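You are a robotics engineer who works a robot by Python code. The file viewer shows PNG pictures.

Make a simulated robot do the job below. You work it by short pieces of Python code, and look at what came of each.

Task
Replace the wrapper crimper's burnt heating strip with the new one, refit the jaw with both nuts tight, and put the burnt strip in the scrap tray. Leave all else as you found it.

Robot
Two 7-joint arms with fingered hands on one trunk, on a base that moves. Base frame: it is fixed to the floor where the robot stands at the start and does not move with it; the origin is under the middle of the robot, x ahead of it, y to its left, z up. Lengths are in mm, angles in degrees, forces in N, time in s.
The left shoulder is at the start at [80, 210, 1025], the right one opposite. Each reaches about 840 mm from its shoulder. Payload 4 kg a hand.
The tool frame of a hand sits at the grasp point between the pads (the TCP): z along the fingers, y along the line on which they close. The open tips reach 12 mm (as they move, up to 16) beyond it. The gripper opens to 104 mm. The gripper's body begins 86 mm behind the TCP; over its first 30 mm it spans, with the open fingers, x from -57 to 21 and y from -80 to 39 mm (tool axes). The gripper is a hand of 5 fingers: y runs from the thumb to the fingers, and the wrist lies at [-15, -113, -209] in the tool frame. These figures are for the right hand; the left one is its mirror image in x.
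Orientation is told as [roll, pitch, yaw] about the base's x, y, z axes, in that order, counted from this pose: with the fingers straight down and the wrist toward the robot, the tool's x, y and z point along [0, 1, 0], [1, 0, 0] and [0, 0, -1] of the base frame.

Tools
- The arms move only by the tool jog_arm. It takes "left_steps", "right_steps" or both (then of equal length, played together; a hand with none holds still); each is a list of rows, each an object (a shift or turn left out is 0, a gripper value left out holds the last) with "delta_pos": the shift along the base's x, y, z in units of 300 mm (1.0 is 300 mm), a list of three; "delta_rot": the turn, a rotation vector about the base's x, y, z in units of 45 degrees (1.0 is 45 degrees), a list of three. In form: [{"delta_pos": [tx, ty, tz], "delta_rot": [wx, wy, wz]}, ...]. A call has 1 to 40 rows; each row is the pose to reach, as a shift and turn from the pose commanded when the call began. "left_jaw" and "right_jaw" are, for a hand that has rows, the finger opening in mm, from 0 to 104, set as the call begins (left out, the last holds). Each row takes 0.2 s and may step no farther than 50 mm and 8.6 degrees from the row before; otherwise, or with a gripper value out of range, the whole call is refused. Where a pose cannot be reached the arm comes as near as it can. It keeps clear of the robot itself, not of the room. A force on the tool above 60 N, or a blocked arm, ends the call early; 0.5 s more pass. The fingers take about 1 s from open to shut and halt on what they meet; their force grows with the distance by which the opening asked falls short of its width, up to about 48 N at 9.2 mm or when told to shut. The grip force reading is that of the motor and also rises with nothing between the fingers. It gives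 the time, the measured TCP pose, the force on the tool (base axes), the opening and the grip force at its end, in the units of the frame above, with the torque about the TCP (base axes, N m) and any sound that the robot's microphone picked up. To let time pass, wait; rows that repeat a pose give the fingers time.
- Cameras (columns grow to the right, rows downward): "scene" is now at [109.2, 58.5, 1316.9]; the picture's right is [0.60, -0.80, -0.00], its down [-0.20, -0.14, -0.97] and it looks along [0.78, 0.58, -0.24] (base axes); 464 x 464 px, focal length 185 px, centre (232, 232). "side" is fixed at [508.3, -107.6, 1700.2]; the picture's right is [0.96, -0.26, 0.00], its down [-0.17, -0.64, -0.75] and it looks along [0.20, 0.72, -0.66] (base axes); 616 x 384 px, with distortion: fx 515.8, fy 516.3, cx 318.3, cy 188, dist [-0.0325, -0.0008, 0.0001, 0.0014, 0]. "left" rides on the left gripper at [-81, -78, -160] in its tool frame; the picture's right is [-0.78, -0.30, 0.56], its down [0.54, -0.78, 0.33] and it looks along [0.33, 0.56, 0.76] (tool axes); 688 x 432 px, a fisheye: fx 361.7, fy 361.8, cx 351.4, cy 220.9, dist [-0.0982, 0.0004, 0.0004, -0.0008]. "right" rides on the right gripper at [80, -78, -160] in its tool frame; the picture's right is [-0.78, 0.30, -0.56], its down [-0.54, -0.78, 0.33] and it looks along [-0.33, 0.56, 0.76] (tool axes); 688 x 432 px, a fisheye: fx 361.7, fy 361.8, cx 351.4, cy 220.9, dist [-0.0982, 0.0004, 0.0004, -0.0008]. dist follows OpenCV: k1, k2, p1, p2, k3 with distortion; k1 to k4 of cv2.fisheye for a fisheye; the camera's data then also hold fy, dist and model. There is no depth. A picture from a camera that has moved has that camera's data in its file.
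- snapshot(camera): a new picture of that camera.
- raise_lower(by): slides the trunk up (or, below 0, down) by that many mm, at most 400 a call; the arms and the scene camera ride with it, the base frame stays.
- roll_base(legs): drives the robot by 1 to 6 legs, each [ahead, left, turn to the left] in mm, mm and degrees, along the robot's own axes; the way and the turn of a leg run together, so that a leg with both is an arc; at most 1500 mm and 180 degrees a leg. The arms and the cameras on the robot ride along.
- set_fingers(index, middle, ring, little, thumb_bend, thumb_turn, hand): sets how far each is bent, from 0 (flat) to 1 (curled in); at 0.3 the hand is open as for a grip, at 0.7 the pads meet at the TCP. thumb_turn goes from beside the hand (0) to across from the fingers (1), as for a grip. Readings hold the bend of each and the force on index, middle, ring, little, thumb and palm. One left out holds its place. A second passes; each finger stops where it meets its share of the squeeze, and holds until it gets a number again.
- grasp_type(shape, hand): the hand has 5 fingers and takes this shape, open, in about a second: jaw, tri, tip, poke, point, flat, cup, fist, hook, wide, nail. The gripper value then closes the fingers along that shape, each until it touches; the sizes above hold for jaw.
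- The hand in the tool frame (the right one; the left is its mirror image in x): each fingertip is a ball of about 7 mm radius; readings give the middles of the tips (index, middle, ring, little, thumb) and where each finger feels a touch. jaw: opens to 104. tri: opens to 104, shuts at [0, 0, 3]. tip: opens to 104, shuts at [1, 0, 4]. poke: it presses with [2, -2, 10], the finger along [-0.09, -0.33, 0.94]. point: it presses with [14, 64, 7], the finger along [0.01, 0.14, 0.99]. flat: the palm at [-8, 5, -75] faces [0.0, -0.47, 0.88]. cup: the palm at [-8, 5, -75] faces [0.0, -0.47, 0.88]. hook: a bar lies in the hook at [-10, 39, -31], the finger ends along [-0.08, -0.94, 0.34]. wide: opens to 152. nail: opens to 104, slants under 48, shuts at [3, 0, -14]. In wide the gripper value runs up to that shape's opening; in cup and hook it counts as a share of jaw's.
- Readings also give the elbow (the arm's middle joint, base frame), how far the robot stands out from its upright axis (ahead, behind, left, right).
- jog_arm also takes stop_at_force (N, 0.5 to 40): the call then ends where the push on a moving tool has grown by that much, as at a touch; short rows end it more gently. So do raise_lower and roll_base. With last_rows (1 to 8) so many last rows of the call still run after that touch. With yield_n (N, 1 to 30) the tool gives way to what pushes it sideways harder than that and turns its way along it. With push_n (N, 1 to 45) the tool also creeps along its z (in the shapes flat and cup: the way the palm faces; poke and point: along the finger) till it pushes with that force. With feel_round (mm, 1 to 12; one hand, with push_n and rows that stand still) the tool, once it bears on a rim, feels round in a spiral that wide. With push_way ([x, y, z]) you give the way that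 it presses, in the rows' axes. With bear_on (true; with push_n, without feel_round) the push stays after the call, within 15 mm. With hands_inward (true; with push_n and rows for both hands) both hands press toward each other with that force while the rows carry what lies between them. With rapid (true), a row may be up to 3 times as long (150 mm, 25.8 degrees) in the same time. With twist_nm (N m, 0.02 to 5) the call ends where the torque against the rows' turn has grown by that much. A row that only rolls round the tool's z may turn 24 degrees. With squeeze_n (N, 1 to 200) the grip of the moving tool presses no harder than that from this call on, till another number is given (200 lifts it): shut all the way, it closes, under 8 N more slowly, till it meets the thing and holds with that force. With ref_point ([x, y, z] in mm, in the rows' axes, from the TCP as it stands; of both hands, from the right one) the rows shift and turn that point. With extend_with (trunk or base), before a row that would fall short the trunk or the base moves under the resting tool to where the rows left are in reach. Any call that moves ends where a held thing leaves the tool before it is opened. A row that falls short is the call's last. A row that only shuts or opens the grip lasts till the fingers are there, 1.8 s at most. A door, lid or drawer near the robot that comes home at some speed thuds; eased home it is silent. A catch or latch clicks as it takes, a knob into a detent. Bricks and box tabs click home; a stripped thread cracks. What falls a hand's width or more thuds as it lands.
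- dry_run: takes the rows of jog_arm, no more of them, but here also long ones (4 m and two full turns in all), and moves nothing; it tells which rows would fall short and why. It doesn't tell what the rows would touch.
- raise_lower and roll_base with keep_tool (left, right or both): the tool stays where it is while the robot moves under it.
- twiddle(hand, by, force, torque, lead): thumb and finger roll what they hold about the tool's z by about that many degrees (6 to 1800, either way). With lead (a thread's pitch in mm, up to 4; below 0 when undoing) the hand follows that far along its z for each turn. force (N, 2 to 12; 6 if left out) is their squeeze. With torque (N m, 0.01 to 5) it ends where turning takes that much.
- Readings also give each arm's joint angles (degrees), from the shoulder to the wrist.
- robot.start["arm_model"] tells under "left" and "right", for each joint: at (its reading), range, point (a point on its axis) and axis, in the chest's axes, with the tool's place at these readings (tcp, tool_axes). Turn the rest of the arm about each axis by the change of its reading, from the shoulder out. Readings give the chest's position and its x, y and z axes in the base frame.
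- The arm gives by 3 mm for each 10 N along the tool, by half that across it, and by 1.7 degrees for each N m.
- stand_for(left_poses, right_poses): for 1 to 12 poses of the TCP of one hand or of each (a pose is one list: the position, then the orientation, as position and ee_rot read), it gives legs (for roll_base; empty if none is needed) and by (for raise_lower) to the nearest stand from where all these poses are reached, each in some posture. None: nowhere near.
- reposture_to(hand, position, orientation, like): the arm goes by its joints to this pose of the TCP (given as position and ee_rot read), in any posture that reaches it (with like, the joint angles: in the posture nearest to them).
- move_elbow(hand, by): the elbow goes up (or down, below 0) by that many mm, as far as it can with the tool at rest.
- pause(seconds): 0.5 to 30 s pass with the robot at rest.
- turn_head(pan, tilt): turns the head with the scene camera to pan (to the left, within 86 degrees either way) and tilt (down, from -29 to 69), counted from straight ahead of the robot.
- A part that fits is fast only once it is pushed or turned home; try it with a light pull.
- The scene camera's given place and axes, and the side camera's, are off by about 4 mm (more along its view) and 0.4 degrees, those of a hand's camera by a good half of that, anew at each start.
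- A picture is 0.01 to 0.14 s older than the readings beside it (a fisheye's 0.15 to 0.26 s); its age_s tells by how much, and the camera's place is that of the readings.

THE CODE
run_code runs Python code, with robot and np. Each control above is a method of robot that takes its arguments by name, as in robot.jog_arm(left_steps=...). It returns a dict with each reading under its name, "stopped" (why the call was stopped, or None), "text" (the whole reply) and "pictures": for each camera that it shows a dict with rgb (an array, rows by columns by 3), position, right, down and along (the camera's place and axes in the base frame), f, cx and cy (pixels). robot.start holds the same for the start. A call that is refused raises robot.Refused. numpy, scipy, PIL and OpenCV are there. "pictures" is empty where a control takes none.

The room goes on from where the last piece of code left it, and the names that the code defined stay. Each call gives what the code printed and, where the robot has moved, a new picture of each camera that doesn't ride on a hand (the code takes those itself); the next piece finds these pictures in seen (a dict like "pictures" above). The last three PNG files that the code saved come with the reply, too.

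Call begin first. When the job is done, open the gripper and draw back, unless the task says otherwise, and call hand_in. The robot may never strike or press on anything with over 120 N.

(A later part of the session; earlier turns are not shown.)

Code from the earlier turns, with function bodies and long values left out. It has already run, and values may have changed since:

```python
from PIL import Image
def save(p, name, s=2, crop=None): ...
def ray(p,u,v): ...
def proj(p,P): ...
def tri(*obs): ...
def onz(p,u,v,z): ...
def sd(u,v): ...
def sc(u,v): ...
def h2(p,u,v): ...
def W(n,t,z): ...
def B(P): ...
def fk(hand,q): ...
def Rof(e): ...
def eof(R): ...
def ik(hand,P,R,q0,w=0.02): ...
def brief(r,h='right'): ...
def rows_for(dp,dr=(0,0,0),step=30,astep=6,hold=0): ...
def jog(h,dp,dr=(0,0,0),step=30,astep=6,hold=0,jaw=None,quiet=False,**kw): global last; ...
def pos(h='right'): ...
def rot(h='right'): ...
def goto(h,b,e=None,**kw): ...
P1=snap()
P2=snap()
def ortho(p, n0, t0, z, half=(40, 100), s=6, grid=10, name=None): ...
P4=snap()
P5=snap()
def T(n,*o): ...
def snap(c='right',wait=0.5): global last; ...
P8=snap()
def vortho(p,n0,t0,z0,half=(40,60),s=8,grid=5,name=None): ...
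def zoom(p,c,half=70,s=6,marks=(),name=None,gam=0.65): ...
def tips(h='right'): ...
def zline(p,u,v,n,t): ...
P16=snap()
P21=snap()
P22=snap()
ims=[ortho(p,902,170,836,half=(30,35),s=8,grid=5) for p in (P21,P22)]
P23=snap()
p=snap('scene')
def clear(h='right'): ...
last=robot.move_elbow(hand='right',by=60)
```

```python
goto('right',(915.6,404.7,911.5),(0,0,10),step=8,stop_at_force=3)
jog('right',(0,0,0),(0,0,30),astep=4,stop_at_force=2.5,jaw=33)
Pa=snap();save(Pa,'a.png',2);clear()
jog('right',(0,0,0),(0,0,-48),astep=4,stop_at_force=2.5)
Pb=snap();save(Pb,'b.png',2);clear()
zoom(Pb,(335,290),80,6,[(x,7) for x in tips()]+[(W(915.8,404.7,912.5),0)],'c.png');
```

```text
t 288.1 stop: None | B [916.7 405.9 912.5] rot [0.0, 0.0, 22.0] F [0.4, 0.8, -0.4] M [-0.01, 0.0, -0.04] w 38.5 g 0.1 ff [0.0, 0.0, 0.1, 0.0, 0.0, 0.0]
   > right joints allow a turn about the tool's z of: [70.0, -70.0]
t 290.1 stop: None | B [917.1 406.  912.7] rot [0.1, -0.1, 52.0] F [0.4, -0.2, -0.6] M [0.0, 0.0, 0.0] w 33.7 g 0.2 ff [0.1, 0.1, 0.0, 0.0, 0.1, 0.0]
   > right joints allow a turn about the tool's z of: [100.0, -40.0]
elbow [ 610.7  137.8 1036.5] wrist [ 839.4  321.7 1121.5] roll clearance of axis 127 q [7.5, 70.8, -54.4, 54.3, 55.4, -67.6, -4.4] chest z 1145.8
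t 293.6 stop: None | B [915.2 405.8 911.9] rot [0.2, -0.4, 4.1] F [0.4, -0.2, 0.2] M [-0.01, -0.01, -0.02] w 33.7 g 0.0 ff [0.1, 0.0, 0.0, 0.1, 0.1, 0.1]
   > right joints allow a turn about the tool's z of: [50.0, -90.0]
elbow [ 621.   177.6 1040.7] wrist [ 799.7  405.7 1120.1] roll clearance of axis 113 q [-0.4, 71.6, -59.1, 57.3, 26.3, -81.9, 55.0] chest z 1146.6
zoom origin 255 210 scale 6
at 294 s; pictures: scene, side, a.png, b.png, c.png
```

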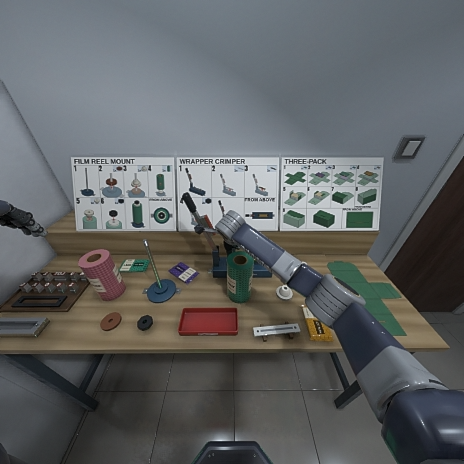

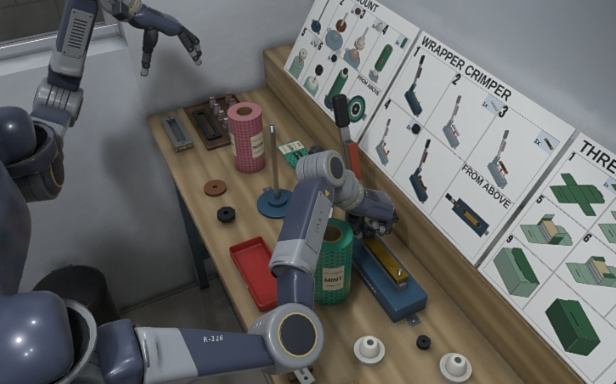

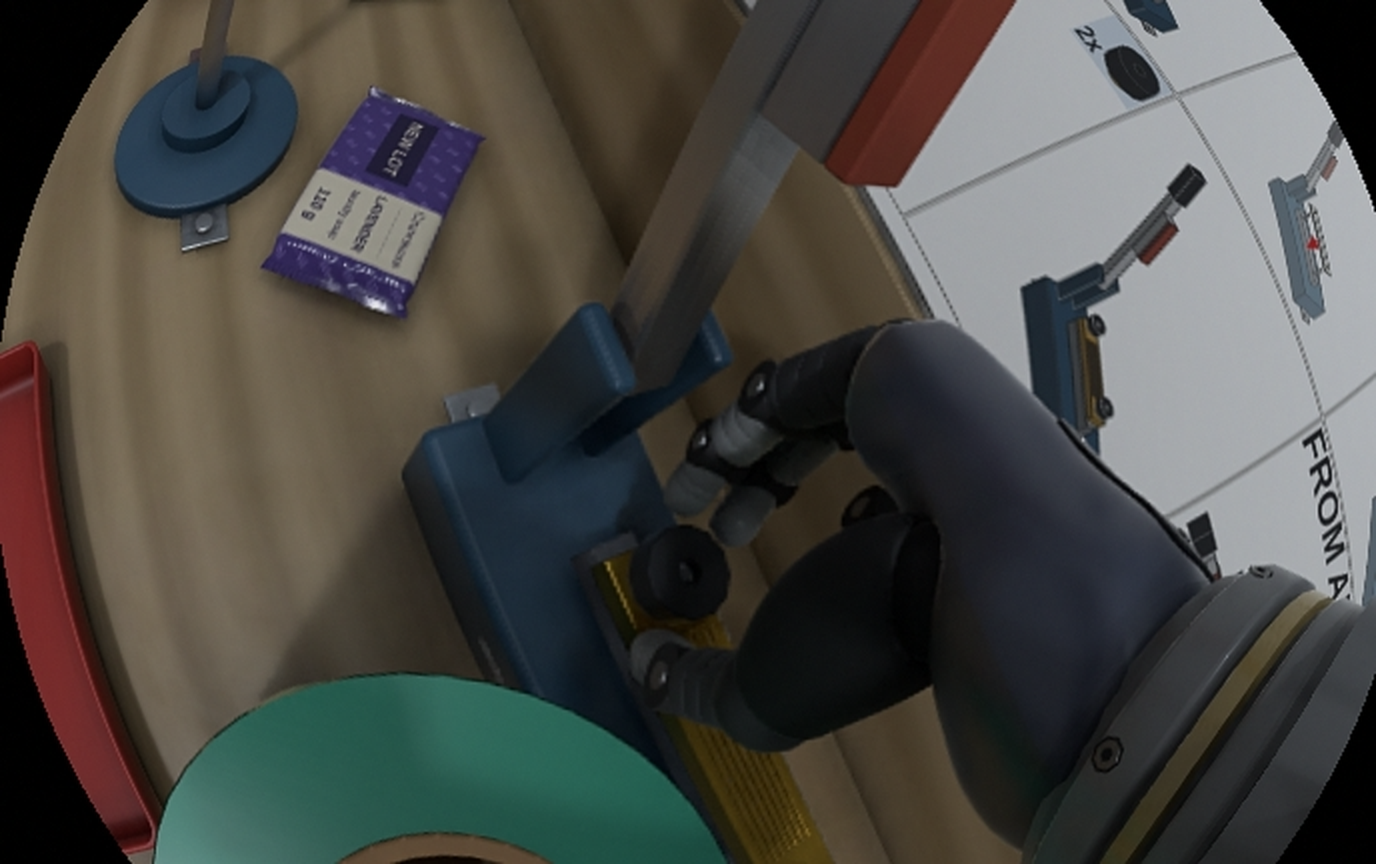

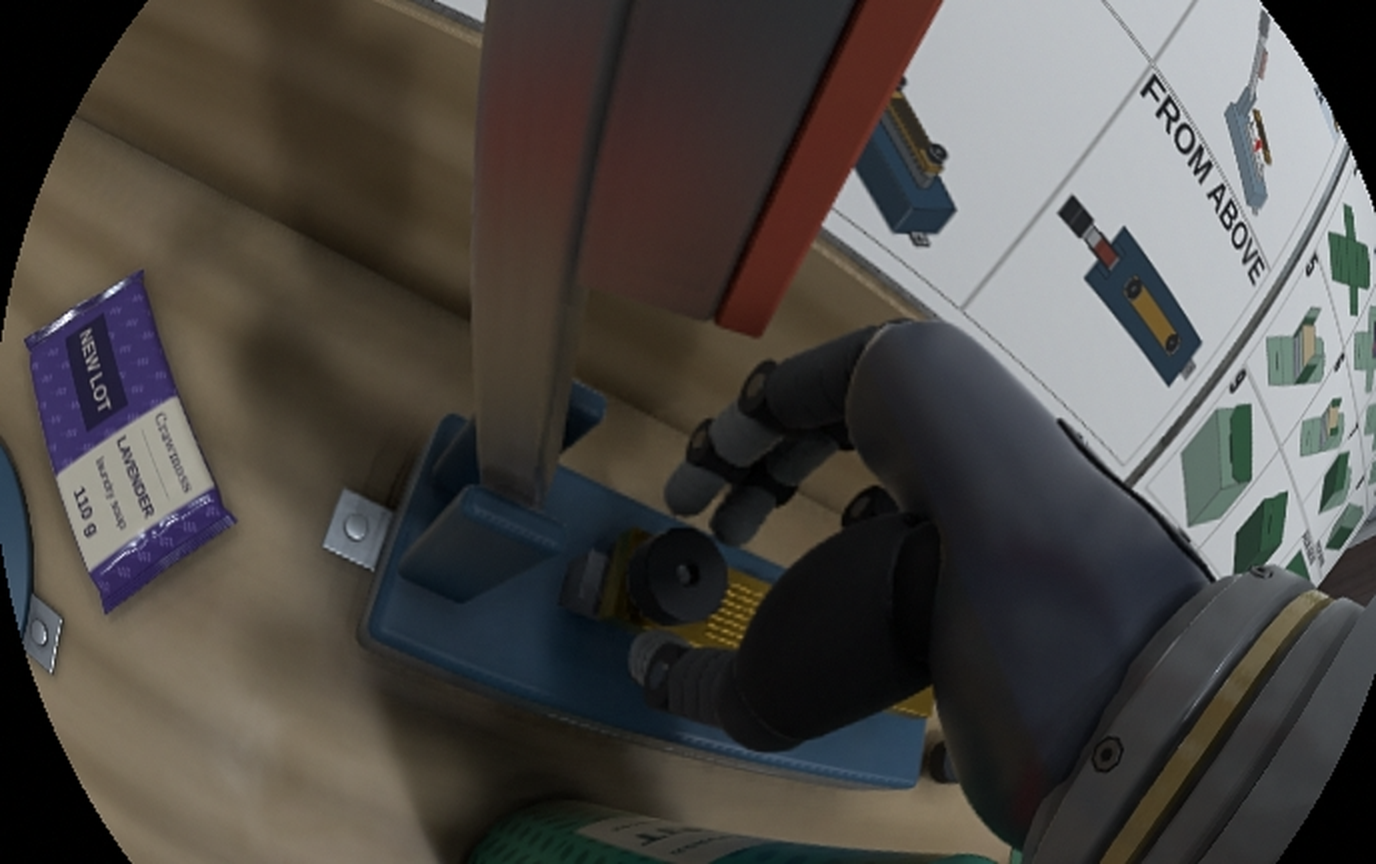

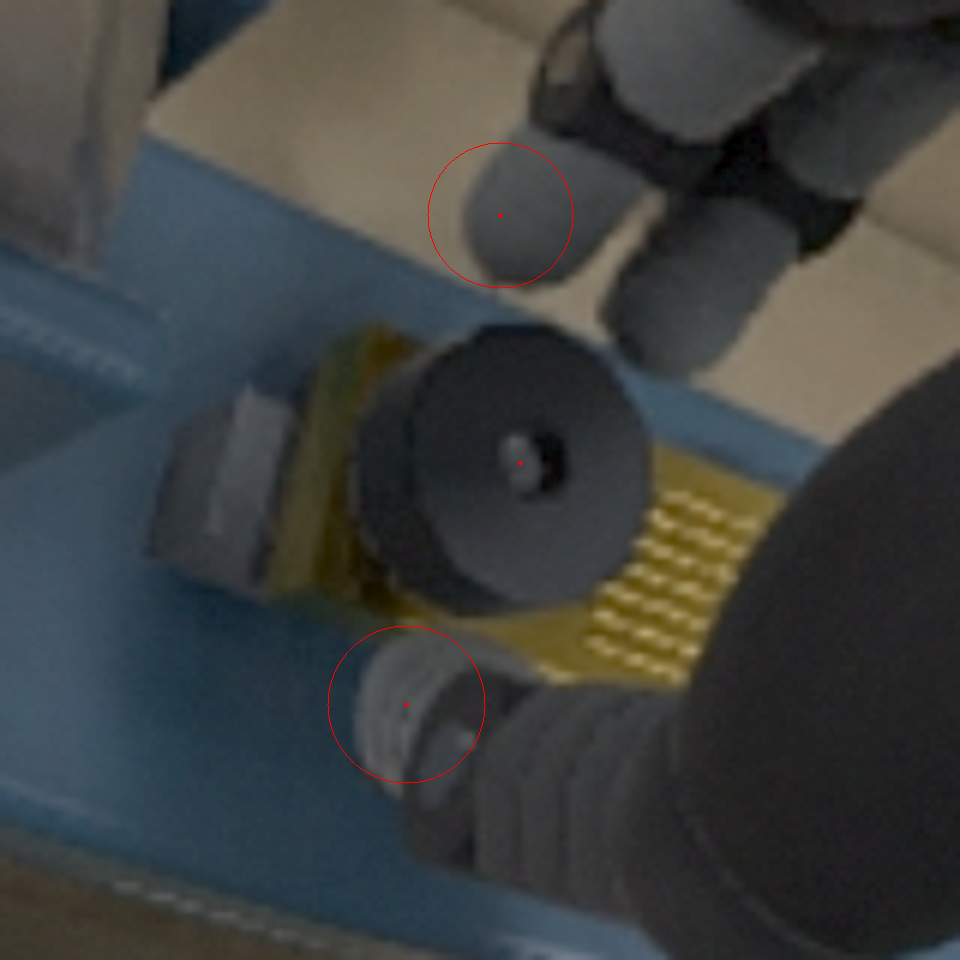

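```python
jog('right',W(0,-0.8,-1),(0,0,3),quiet=True)
def grip(sq,h='right',hold=1,quiet=False):
    return jog(h,(0,0,0),jaw=0,squeeze_n=sq,hold=hold,quiet=quiet)
grip(10,hold=3);print(last['right_fingertips'])
jog('right',(0,0,0.05),(0,0,15),astep=3,hold=2)
Pa=snap();zoom(Pa,(335,290),80,6,name='a.png')
jog('right',(0,0,0.1),(0,0,45),astep=5,stop_at_force=8,hold=2)
Pb=snap();save(Pb,'b.png',2);print(last['right_fingertips'])
```

```text
t 296.4 stop: None | B [916.1 403.3 912.8] rot [0.0, -0.4, 6.7] F [0.7, 0.2, 1.2] M [-0.01, 0.01, -0.04] w 19.6 g 7.1 ff [4.4, 3.2, 0.1, 0.0, 6.1, 0.0]
   > right joints allow a turn about the tool's z of: [50.0, -90.0]
[[9.2, 16.4, 4.3], [-8.9, 13.4, 3.6], [-25.2, -6.8, -62.0], [-36.3, -7.3, -68.0], [0.3, -19.1, 2.9]]
t 297.9 stop: None | B [916.9 403.  912. ] rot [-0.2, 0.0, 21.8] F [1.3, -0.2, -0.1] M [-0.01, -0.04, -0.14] w 17.5 g 9.8 ff [6.8, 3.0, 0.1, 0.0, 7.4, 0.1]
   > right joints allow a turn about the tool's z of: [70.0, -80.0]
zoom origin 255 210 scale 6
t 301.1 stop: None | B [917.6 405.6 912.5] rot [-0.2, -0.5, 66.7] F [4.9, 2.0, 2.1] M [0.01, 0.0, -0.04] w 17.1 g 9.9 ff [7.0, 6.0, 0.1, 0.0, 7.3, 0.0]
   > right joints allow a turn about the tool's z of: [110.0, -30.0]
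[[8.6, 17.0, 5.1], [-7.4, 14.3, 3.5], [-25.4, -4.6, -67.0], [-37.5, -5.7, -70.8], [-0.7, -17.4, 3.1]]
at 302 s; pictures: scene, side, a.png, b.png
```

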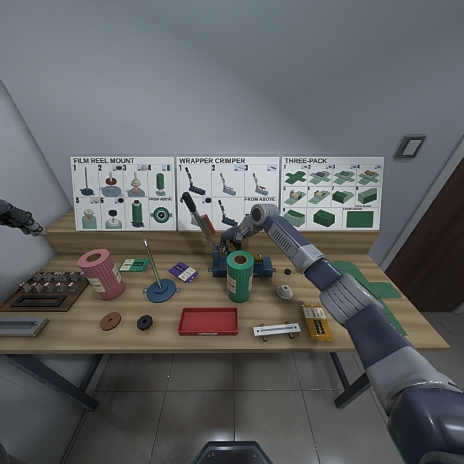

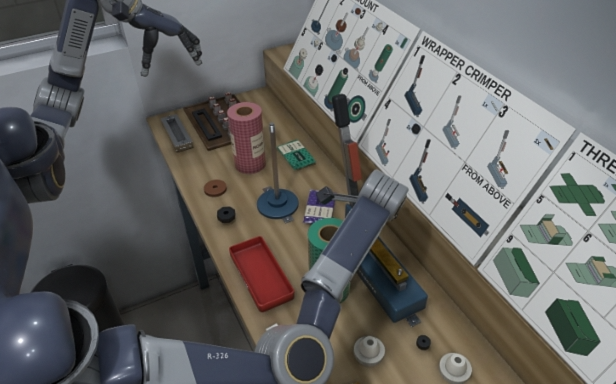

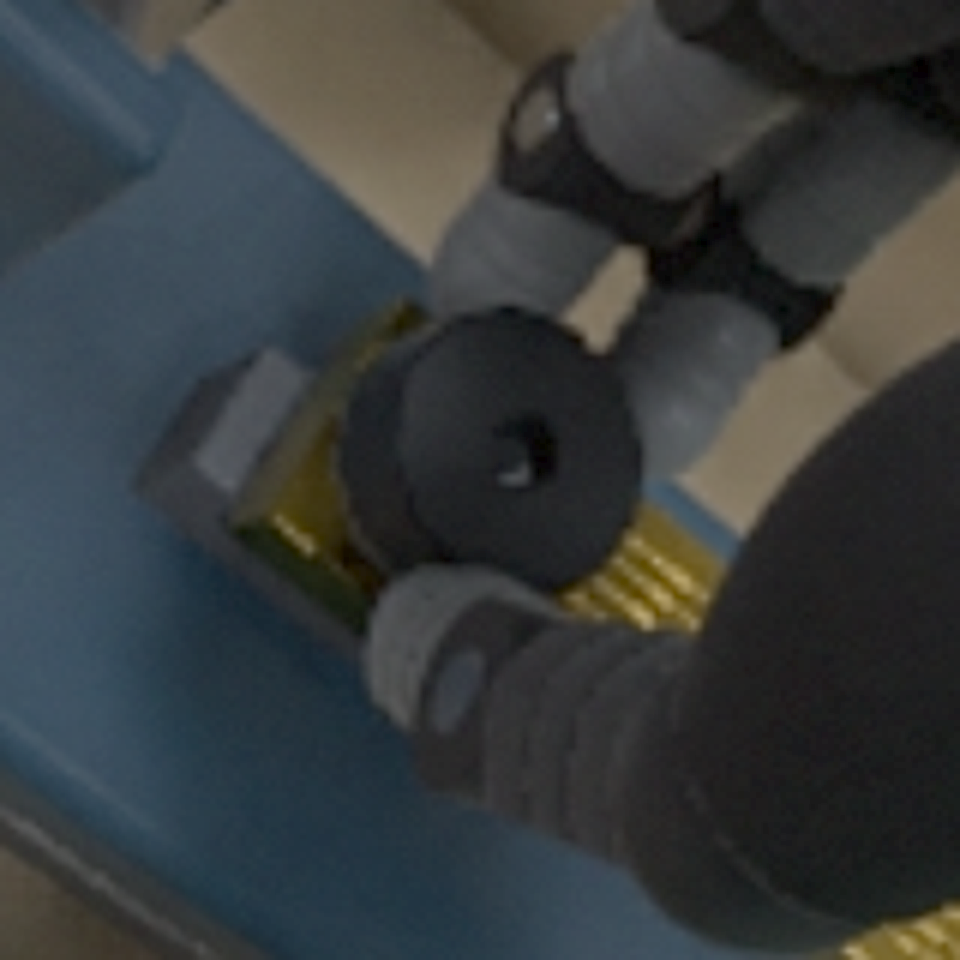

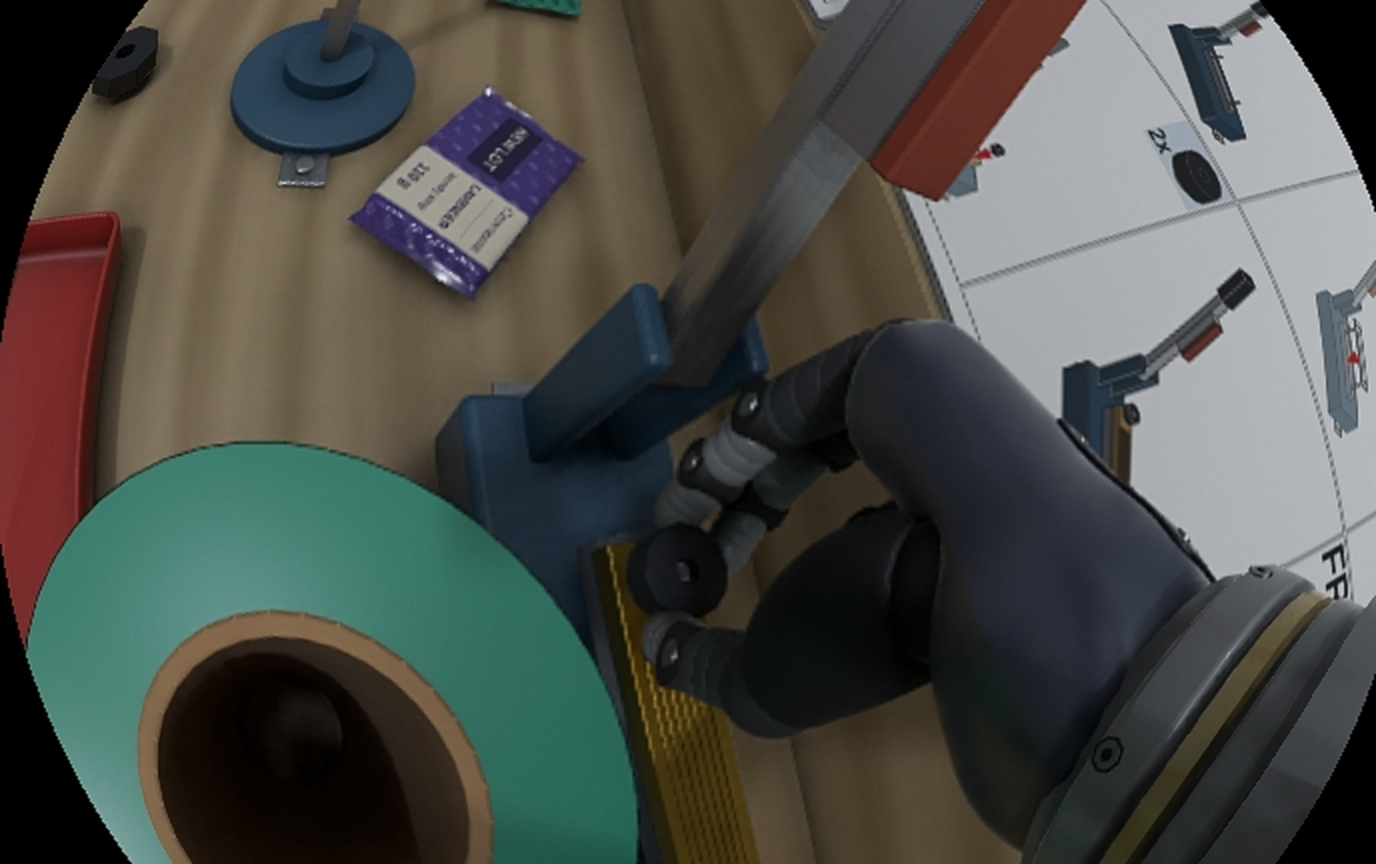

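```python
def stroke(ang,dz,sq=7,op=32,astep=8,log=True,**kw):
    # open, swing back by -ang, grip, turn by ang (about world z; + undoes)
    jog('right',(0,0,0),jaw=op,hold=2,quiet=True)
    r=jog('right',(0,0,0),(0,0,-ang),astep=astep,quiet=True)
    if r['stopped']: brief(r);return None
    grip(sq,hold=3,quiet=True);F0=np.array(last['right_force'])
    r=jog('right',(0,0,dz),(0,0,ang),astep=astep,hold=2,quiet=True,**kw)
    if log: print(round(r['clock']),r['stopped'],B(r['right_position']),r['right_ee_rot'][2],'F0',B(F0),'F',B(r['right_force']),'Mz',r['right_moment'][2],'w',r['right_gripper_width'],r['right_finger forces'][:2],r['right_finger forces'][4],[l for l in r['text'].split('\n') if 'heard' in l])
    return r
jog('right',W(0.5,0,0),quiet=True)
tot=50
for i in range(11):
    r=stroke(60,0.167)
    if r is None or r['stopped']: break
    tot+=60
Pb=snap();zoom(Pb,(335,290),80,6,name='a.png');print(tot);clear()
```

```text
311 None [918.6 404.8 912.9] 67.0 F0 [ 0.  -0.9 -0.1] F [ 5.2  2.7 -0.1] Mz -0.06 w 17.9 [6.7, 4.0] 4.8 []
319 None [919.4 404.2 912.2] 66.9 F0 [ 0.  -0.8  0.3] F [4.9 0.8 0. ] Mz -0.04 w 19.9 [5.0, 4.1] 4.9 []
327 None [920.1 403.5 912.2] 66.9 F0 [2.  0.1 1.8] F [6.1 2.3 0.7] Mz -0.01 w 18.7 [6.2, 4.6] 4.5 []
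335 None [920.  405.1 914. ] 66.8 F0 [ 0.7 -0.6 -0.6] F [ 5.9  1.6 -1. ] Mz -0.02 w 17.4 [5.7, 5.0] 4.6 []
344 None [918.9 405.2 913.2] 66.9 F0 [ 2.1 -1.4  0.4] F [5.2 1.7 0.5] Mz -0.04 w 16.3 [4.9, 6.8] 5.3 []
353 None [919.2 405.5 913.1] 66.8 F0 [ 1.8 -2.1  0.5] F [ 5.8  2.6 -0.7] Mz -0.04 w 19.2 [5.5, 4.7] 4.5 []
361 None [918.7 405.1 914.7] 67.3 F0 [-0.5  0.   0.3] F [ 4.3  1.5 -0.7] Mz -0.03 w 20.3 [4.5, 4.0] 4.0 []
369 None [919.2 404.6 913.2] 66.9 F0 [ 0.9 -1.3 -0.2] F [ 6.1  1.4 -0.6] Mz -0.02 w 19.0 [5.4, 5.3] 3.8 []
378 None [918.8 406.2 915.3] 67.2 F0 [ 0.4 -1.2  0.8] F [ 5.1  1.9 -0.7] Mz -0.04 w 18.7 [4.7, 4.6] 4.3 []
387 None [919.8 405.9 913.4] 67.1 F0 [ 1.7 -1.9  0.8] F [ 5.3  0.6 -0.4] Mz -0.03 w 19.9 [5.2, 5.1] 4.6 []
395 None [918.7 405.1 913.4] 66.9 F0 [-0.8 -0.2  0. ] F [ 4.1  1.3 -0.1] Mz -0.02 w 16.5 [6.9, 4.0] 7.1 []
zoom origin 255 210 scale 6
710
elbow [ 617.8  145.7 1047.8] wrist [ 865.1  302.2 1121.2] roll clearance of axis 134 q [6.2, 72.1, -51.4, 46.7, 65.9, -68.7, -26.6] chest z 1149.6
at 395 s; pictures: scene, side, a.png
```

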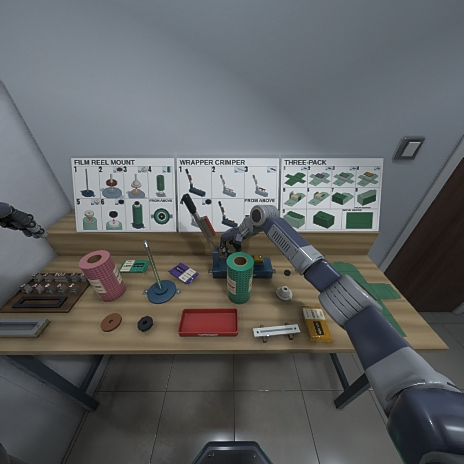

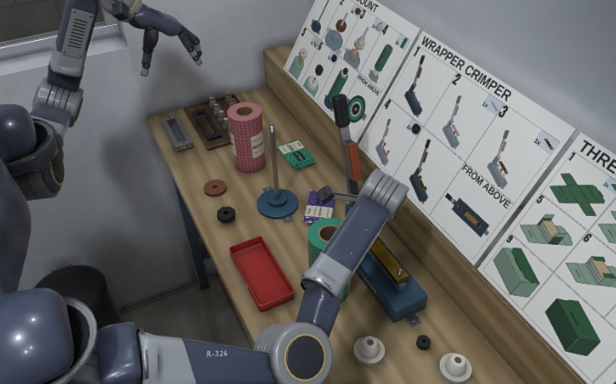

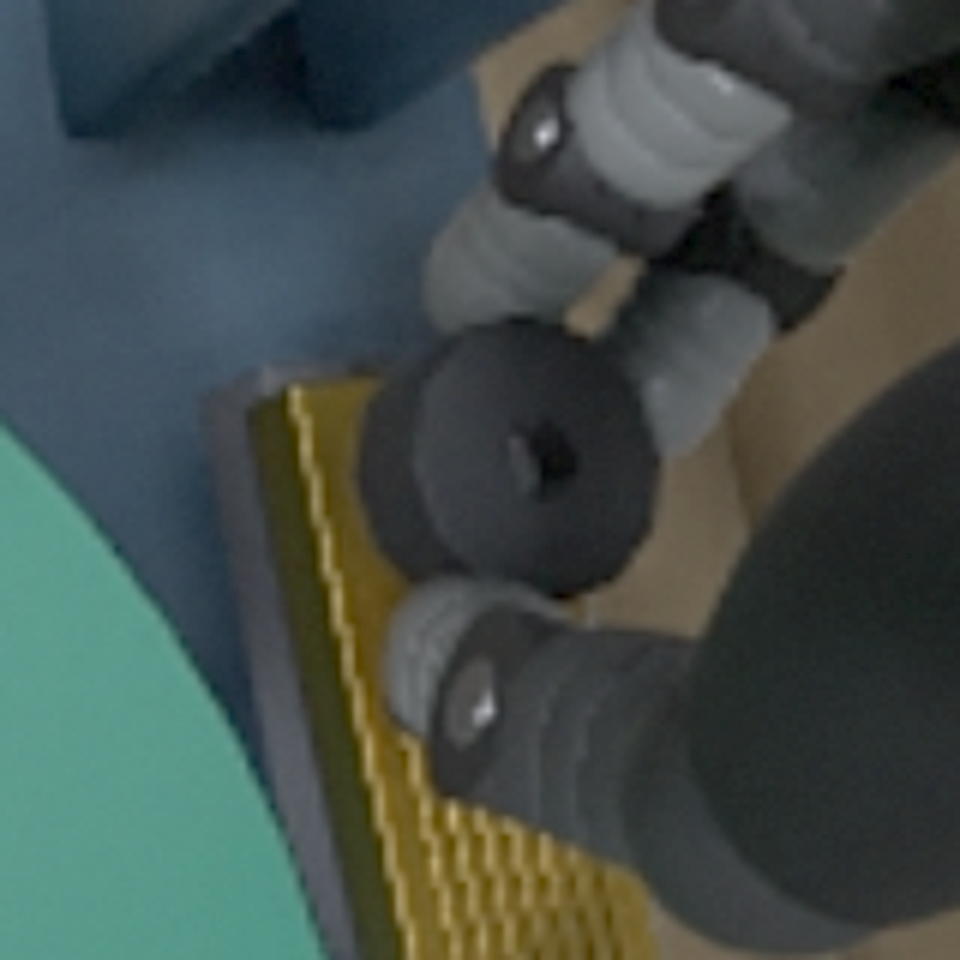

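```python
def stroke(ang,dz,sq=7,op=32,astep=8,log=True,sh=(0,0),**kw):
    s=W(sh[0],sh[1],0)
    jog('right',(0,0,0),jaw=op,hold=2,quiet=True)
    r=jog('right',-s,(0,0,-ang),astep=astep,quiet=True)
    if r['stopped']: brief(r);return None
    grip(sq,hold=3,quiet=True);F0=np.array(last['right_force'])
    r=jog('right',s+np.array([0,0,dz]),(0,0,ang),astep=astep,hold=2,quiet=True,**kw)
    if log: print(round(r['clock']),r['stopped'],B(r['right_position']),r['right_ee_rot'][2],'F0',B(F0),'F',B(r['right_force']),'Mz',r['right_moment'][2],'w',r['right_gripper_width'],r['right_finger forces'][:2],r['right_finger forces'][4],[l for l in r['text'].split('\n') if 'heard' in l])
    return r
PbL=Pb
jog('right',W(1.5,0.5,0),hold=3)
for i in range(12):
    r=stroke(60,0.167,sh=(1.5,0.8))
    if r is None or r['stopped']: break
    tot+=60
Pb=snap();zoom(Pb,(335,290),80,6,name='a.png');print(tot);clear();print(last['right_fingertips'])
```

```text
t 396.5 stop: None | B [919.2 404.9 914. ] rot [-0.2, 0.0, 66.9] F [1.3, 2.1, -0.6] M [0.06, -0.06, -0.02] w 17.1 g 7.4 ff [7.4, 2.8, 0.0, 0.0, 7.0, 0.2]
   > right joints allow a turn about the tool's z of: [110.0, -30.0]
404 None [921.  404.8 914.8] 66.9 F0 [ 1.6 -1.1  0.3] F [6.  2.1 0. ] Mz -0.01 w 16.4 [6.3, 4.9] 5.1 []
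413 None [919.5 404.7 913.8] 67.0 F0 [-0.6 -1.7  0.9] F [1.8 0.3 1.6] Mz -0.03 w 19.0 [4.3, 3.6] 5.7 []
420 None [920.4 406.1 914.8] 67.2 F0 [ 1.4 -0.6 -0.8] F [ 3.1  1.3 -0.3] Mz -0.01 w 17.0 [5.2, 4.3] 5.8 []
428 None [920.  405.1 914.6] 67.1 F0 [ 0.6 -0.9  0.5] F [3.4 0.3 0.3] Mz -0.04 w 17.9 [4.6, 3.7] 5.2 []
436 None [920.2 405.8 915.5] 67.3 F0 [ 0.1 -0.6  0.6] F [ 2.8  2.3 -0.5] Mz -0.03 w 17.7 [4.7, 4.6] 5.5 []
443 None [919.3 406.  915. ] 66.9 F0 [ 2.2 -1.2  0.6] F [3.3 0.8 0.9] Mz 0.0 w 15.9 [6.6, 3.2] 6.3 []
451 None [919.4 405.6 915.6] 67.1 F0 [ 1.  -0.9 -0.4] F [ 2.   0.8 -0.1] Mz 0.0 w 16.7 [6.0, 2.6] 5.9 []
459 None [920.1 404.9 916.6] 67.1 F0 [ 0.8 -1.1  1.3] F [ 1.7  2.5 -1.2] Mz 0.0 w 19.0 [4.5, 2.3] 3.7 []
466 None [918.7 403.8 915.1] 67.1 F0 [ 1.7 -1.1 -0.7] F [ 2.4  1.5 -0.3] Mz -0.05 w 18.1 [6.0, 2.5] 5.2 []
475 None [918.9 405.7 916.5] 67.0 F0 [ 0.9 -1.5  0. ] F [ 2.1  2.1 -0.3] Mz -0.02 w 18.0 [5.2, 3.1] 4.7 []
482 None [920.8 404.7 916.1] 67.0 F0 [ 1.6 -1.3  0.2] F [3.2 1.7 0. ] Mz -0.07 w 19.0 [5.1, 3.4] 4.6 []
490 None [919.2 404.6 914.8] 67.0 F0 [-0.1 -0.2  0. ] F [ 2.9 -1.6  0.6] Mz -0.03 w 16.3 [5.8, 3.3] 8.0 []
zoom origin 255 210 scale 6
1430
elbow [ 623.1  134.1 1063.5] wrist [ 866.2  302.5 1123.2] roll clearance of axis 140 q [8.1, 76.1, -60.5, 45.7, 74.7, -65.8, -25.8] chest z 1145.0
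[[9.6, 17.4, 4.8], [-8.5, 13.4, 3.5], [-24.9, -4.7, -64.7], [-36.7, -6.3, -69.2], [0.6, -18.1, 3.5]]
at 491 s; pictures: scene, side, a.png
```

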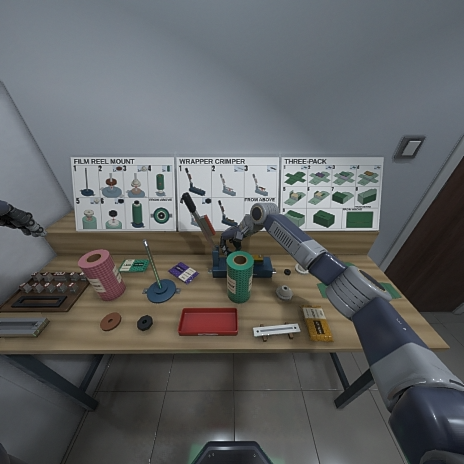

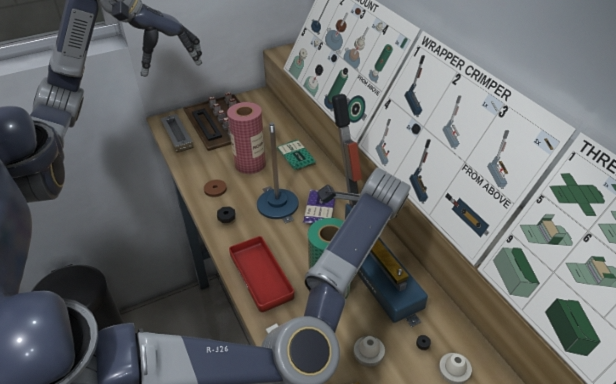

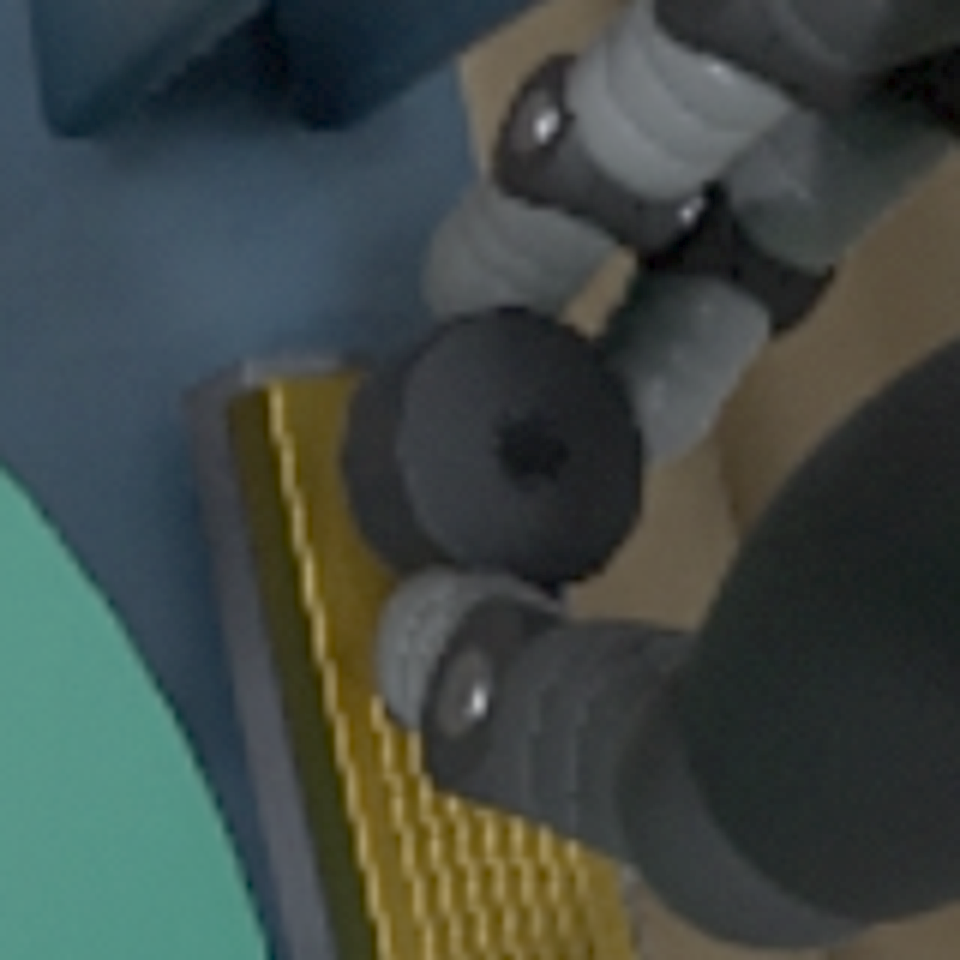

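```python
def pull(d=2.0):
    a=jog('right',(0,0,0),hold=3,quiet=True)['right_force'][2]
    b=jog('right',(0,0,d),step=1,hold=4,quiet=True)['right_force'][2]
    c=jog('right',(0,0,-d),step=1,hold=3,quiet=True)['right_force'][2]
    print('pull',a,b,c,last['stopped']);return b-c
pull()
for k in range(3):
    for i in range(2):
        r=stroke(60,0.12,sh=(1.5,0.8));tot+=60
    if pull()>-1.2: break
Pb=snap();zoom(Pb,(335,290),80,6,name='a.png');print(tot);print(last['right_fingertips'])
```

```text
pull -0.3 -2.1 0.4 None
502 None [919.2 405.  917.3] 67.3 F0 [0.1 0.1 0.8] F [ 2.3  2.5 -0.5] Mz -0.03 w 18.2 [5.3, 3.4] 5.3 []
509 None [918.  404.3 915.9] 66.9 F0 [ 0.4 -0.1  0.6] F [1.3 1.4 0.2] Mz -0.02 w 17.3 [4.9, 3.2] 5.7 []
pull 0.0 -0.1 -0.3 None
zoom origin 255 210 scale 6
1550
[[9.4, 16.2, 4.7], [-8.6, 13.3, 3.5], [-24.4, -3.5, -65.5], [-37.4, -5.2, -70.2], [0.2, -19.1, 2.8]]
at 513 s; pictures: scene, side, a.png
```

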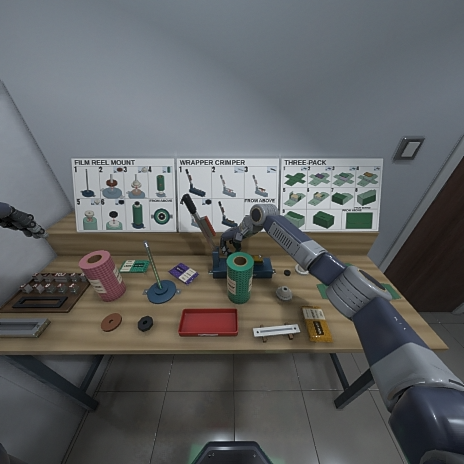

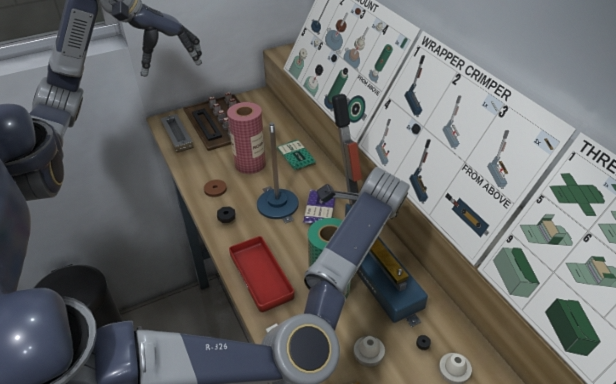

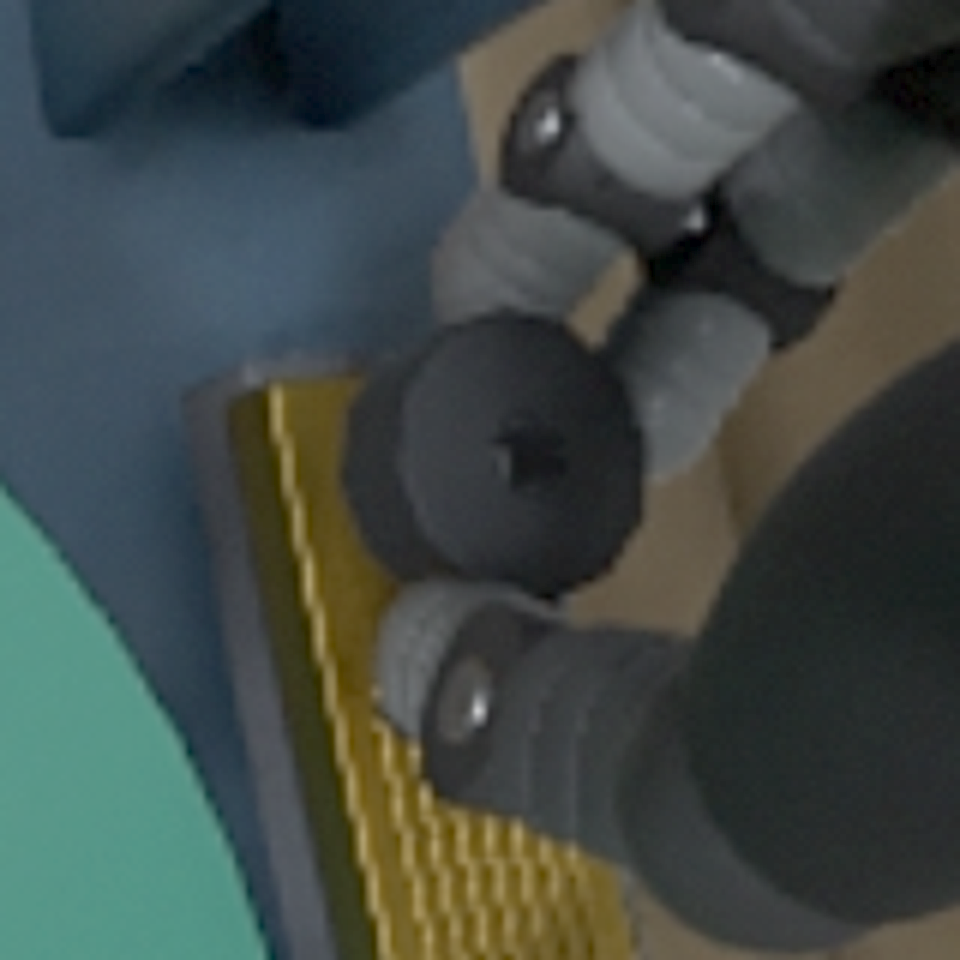

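```python
jog('right',(0,0,18),step=3,stop_at_force=3)
Pa=snap();zoom(Pa,(335,290),80,6,name='a.png');print(last['right_fingertips'])
```

```text
t 514.7 stop: None | B [919.5 404.1 933.7] rot [-0.1, 0.0, 66.8] F [-0.9, -0.6, 0.2] M [-0.04, -0.02, 0.01] w 16.3 g 6.9 ff [5.1, 2.0, 0.0, 0.0, 6.3, 0.0]
   > right joints allow a turn about the tool's z of: [110.0, -30.0]
zoom origin 255 210 scale 6
[[9.4, 16.2, 4.7], [-9.0, 12.3, 4.5], [-24.4, -3.5, -65.5], [-37.4, -5.2, -70.2], [-0.8, -18.8, 3.1]]
at 515 s; pictures: scene, side, a.png
```

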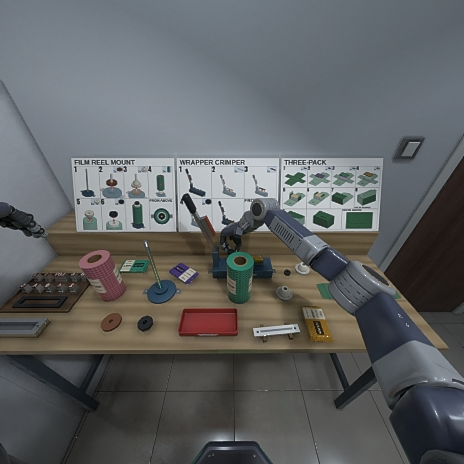

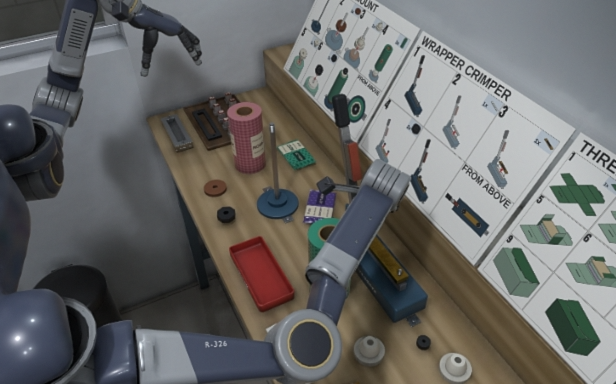

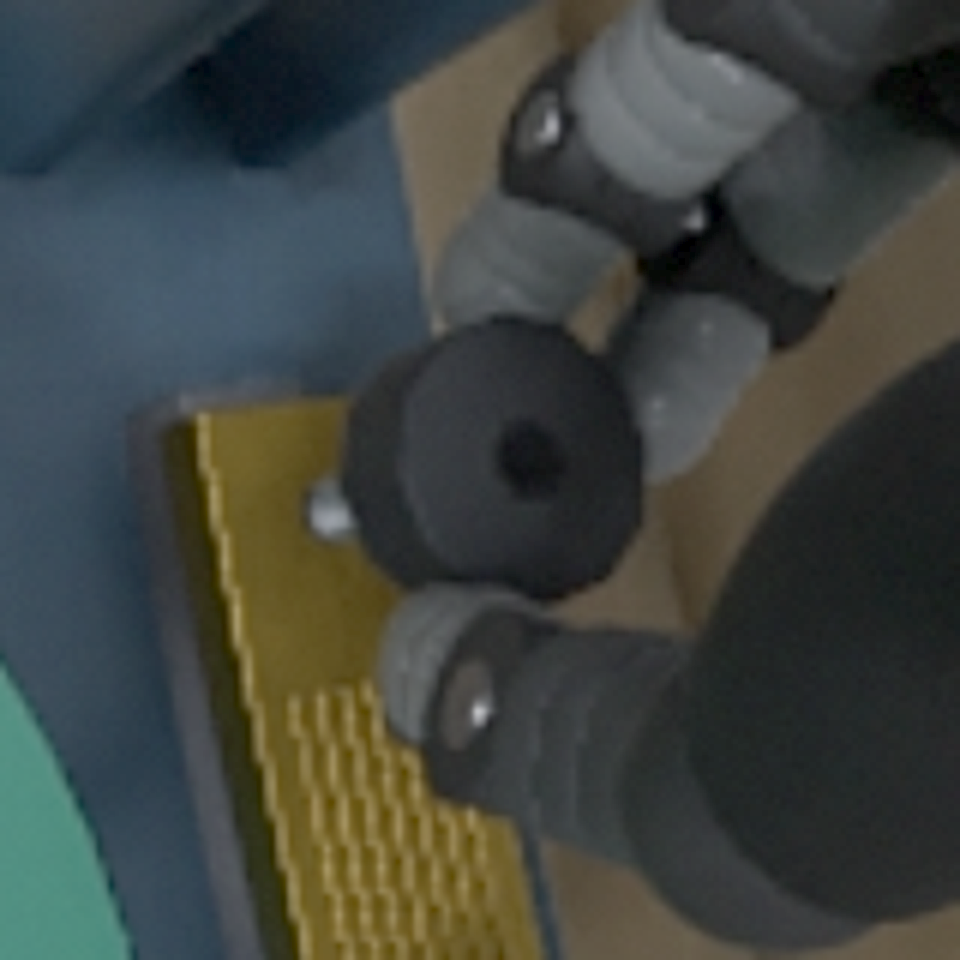

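```python
Pheld=Pa
goto('right',(918,385,960),(0,0,25),step=15)
goto('right',(916,250,960),(0,0,0),step=25)
if last['right_gripper_width']>10:
    goto('right',(825,128,885),(0,0,0),step=25)
    Pa=snap();save(Pa,'a.png',2);print(last['right_fingertips'])
    goto('right',(825,128,845),(0,0,0),step=12)
    jog('right',(0,0,-16),step=1.5,stop_at_force=2)
    Pb=snap();zoom(Pb,(335,290),80,6,name='b.png');brief(last)
```

```text
t 516.6 stop: None | B [916.6 385.5 961.4] rot [0.2, 0.2, 37.1] F [0.5, -0.6, -0.7] M [-0.03, -0.01, 0.01] w 17.4 g 7.4 ff [4.9, 2.2, 0.0, 0.1, 6.3, 0.0]
   > right joints allow a turn about the tool's z of: [90.0, -60.0]
t 518.3 stop: None | B [916.4 249.  960.4] rot [0.1, -0.3, 12.2] F [1.1, -0.5, 0.0] M [-0.05, 0.01, 0.03] w 17.5 g 7.2 ff [5.3, 1.7, 0.0, 0.0, 6.4, 0.0]
   > right joints allow a turn about the tool's z of: [90.0, -90.0]
t 520.3 stop: None | B [825.3 127.2 884. ] rot [-0.1, 0.2, 11.9] F [0.2, -0.3, -0.3] M [0.02, 0.01, 0.02] w 17.4 g 7.0 ff [5.4, 1.7, 0.1, 0.1, 6.4, 0.0]
   > right joints allow a turn about the tool's z of: [150.0, -130.0]
[[9.4, 16.2, 4.7], [-8.9, 12.9, 3.2], [-24.4, -3.5, -65.5], [-37.4, -5.2, -70.2], [-1.6, -19.1, 2.7]]
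t 521.9 stop: None | B [823.6 128.9 845.3] rot [-0.1, 0.2, 11.9] F [0.0, -0.8, -0.7] M [0.01, 0.0, 0.01] w 17.4 g 7.0 ff [5.4, 1.7, 0.0, 0.0, 6.4, 0.0]
   > right joints allow a turn about the tool's z of: [160.0, -130.0]
t 524.5 stop: stopped in row 10 (right hand): the force on the tool changed by as much as was asked; the commanded pose now lies on the row's line, as far along as the tool got | B [824.5 128.7 833.9] rot [0.0, 0.0, 11.7] F [-0.1, 0.2, 0.6] M [0.0, -0.03, -0.01] w 18.1 g 7.2 ff [5.9, 2.2, 0.0, 0.1, 7.1, 0.0]
   > right joints allow a turn about the tool's z of: [160.0, -130.0]
   > stopped in row 10 (right hand): the force on the tool changed by as much as was asked; the commanded pose now lies on the row's line, as far along as the tool got
zoom origin 255 210 scale 6
t 525.0 stop: None | B [824.4 128.8 833.8] rot [-0.1, 0.0, 11.7] F [0.1, 0.0, 1.7] M [-0.01, 0.03, 0.03] w 18.1 g 7.0 ff [5.8, 2.4, 0.1, 0.0, 7.2, 0.1]
at 525 s; pictures: scene, side, a.png, b.png
```

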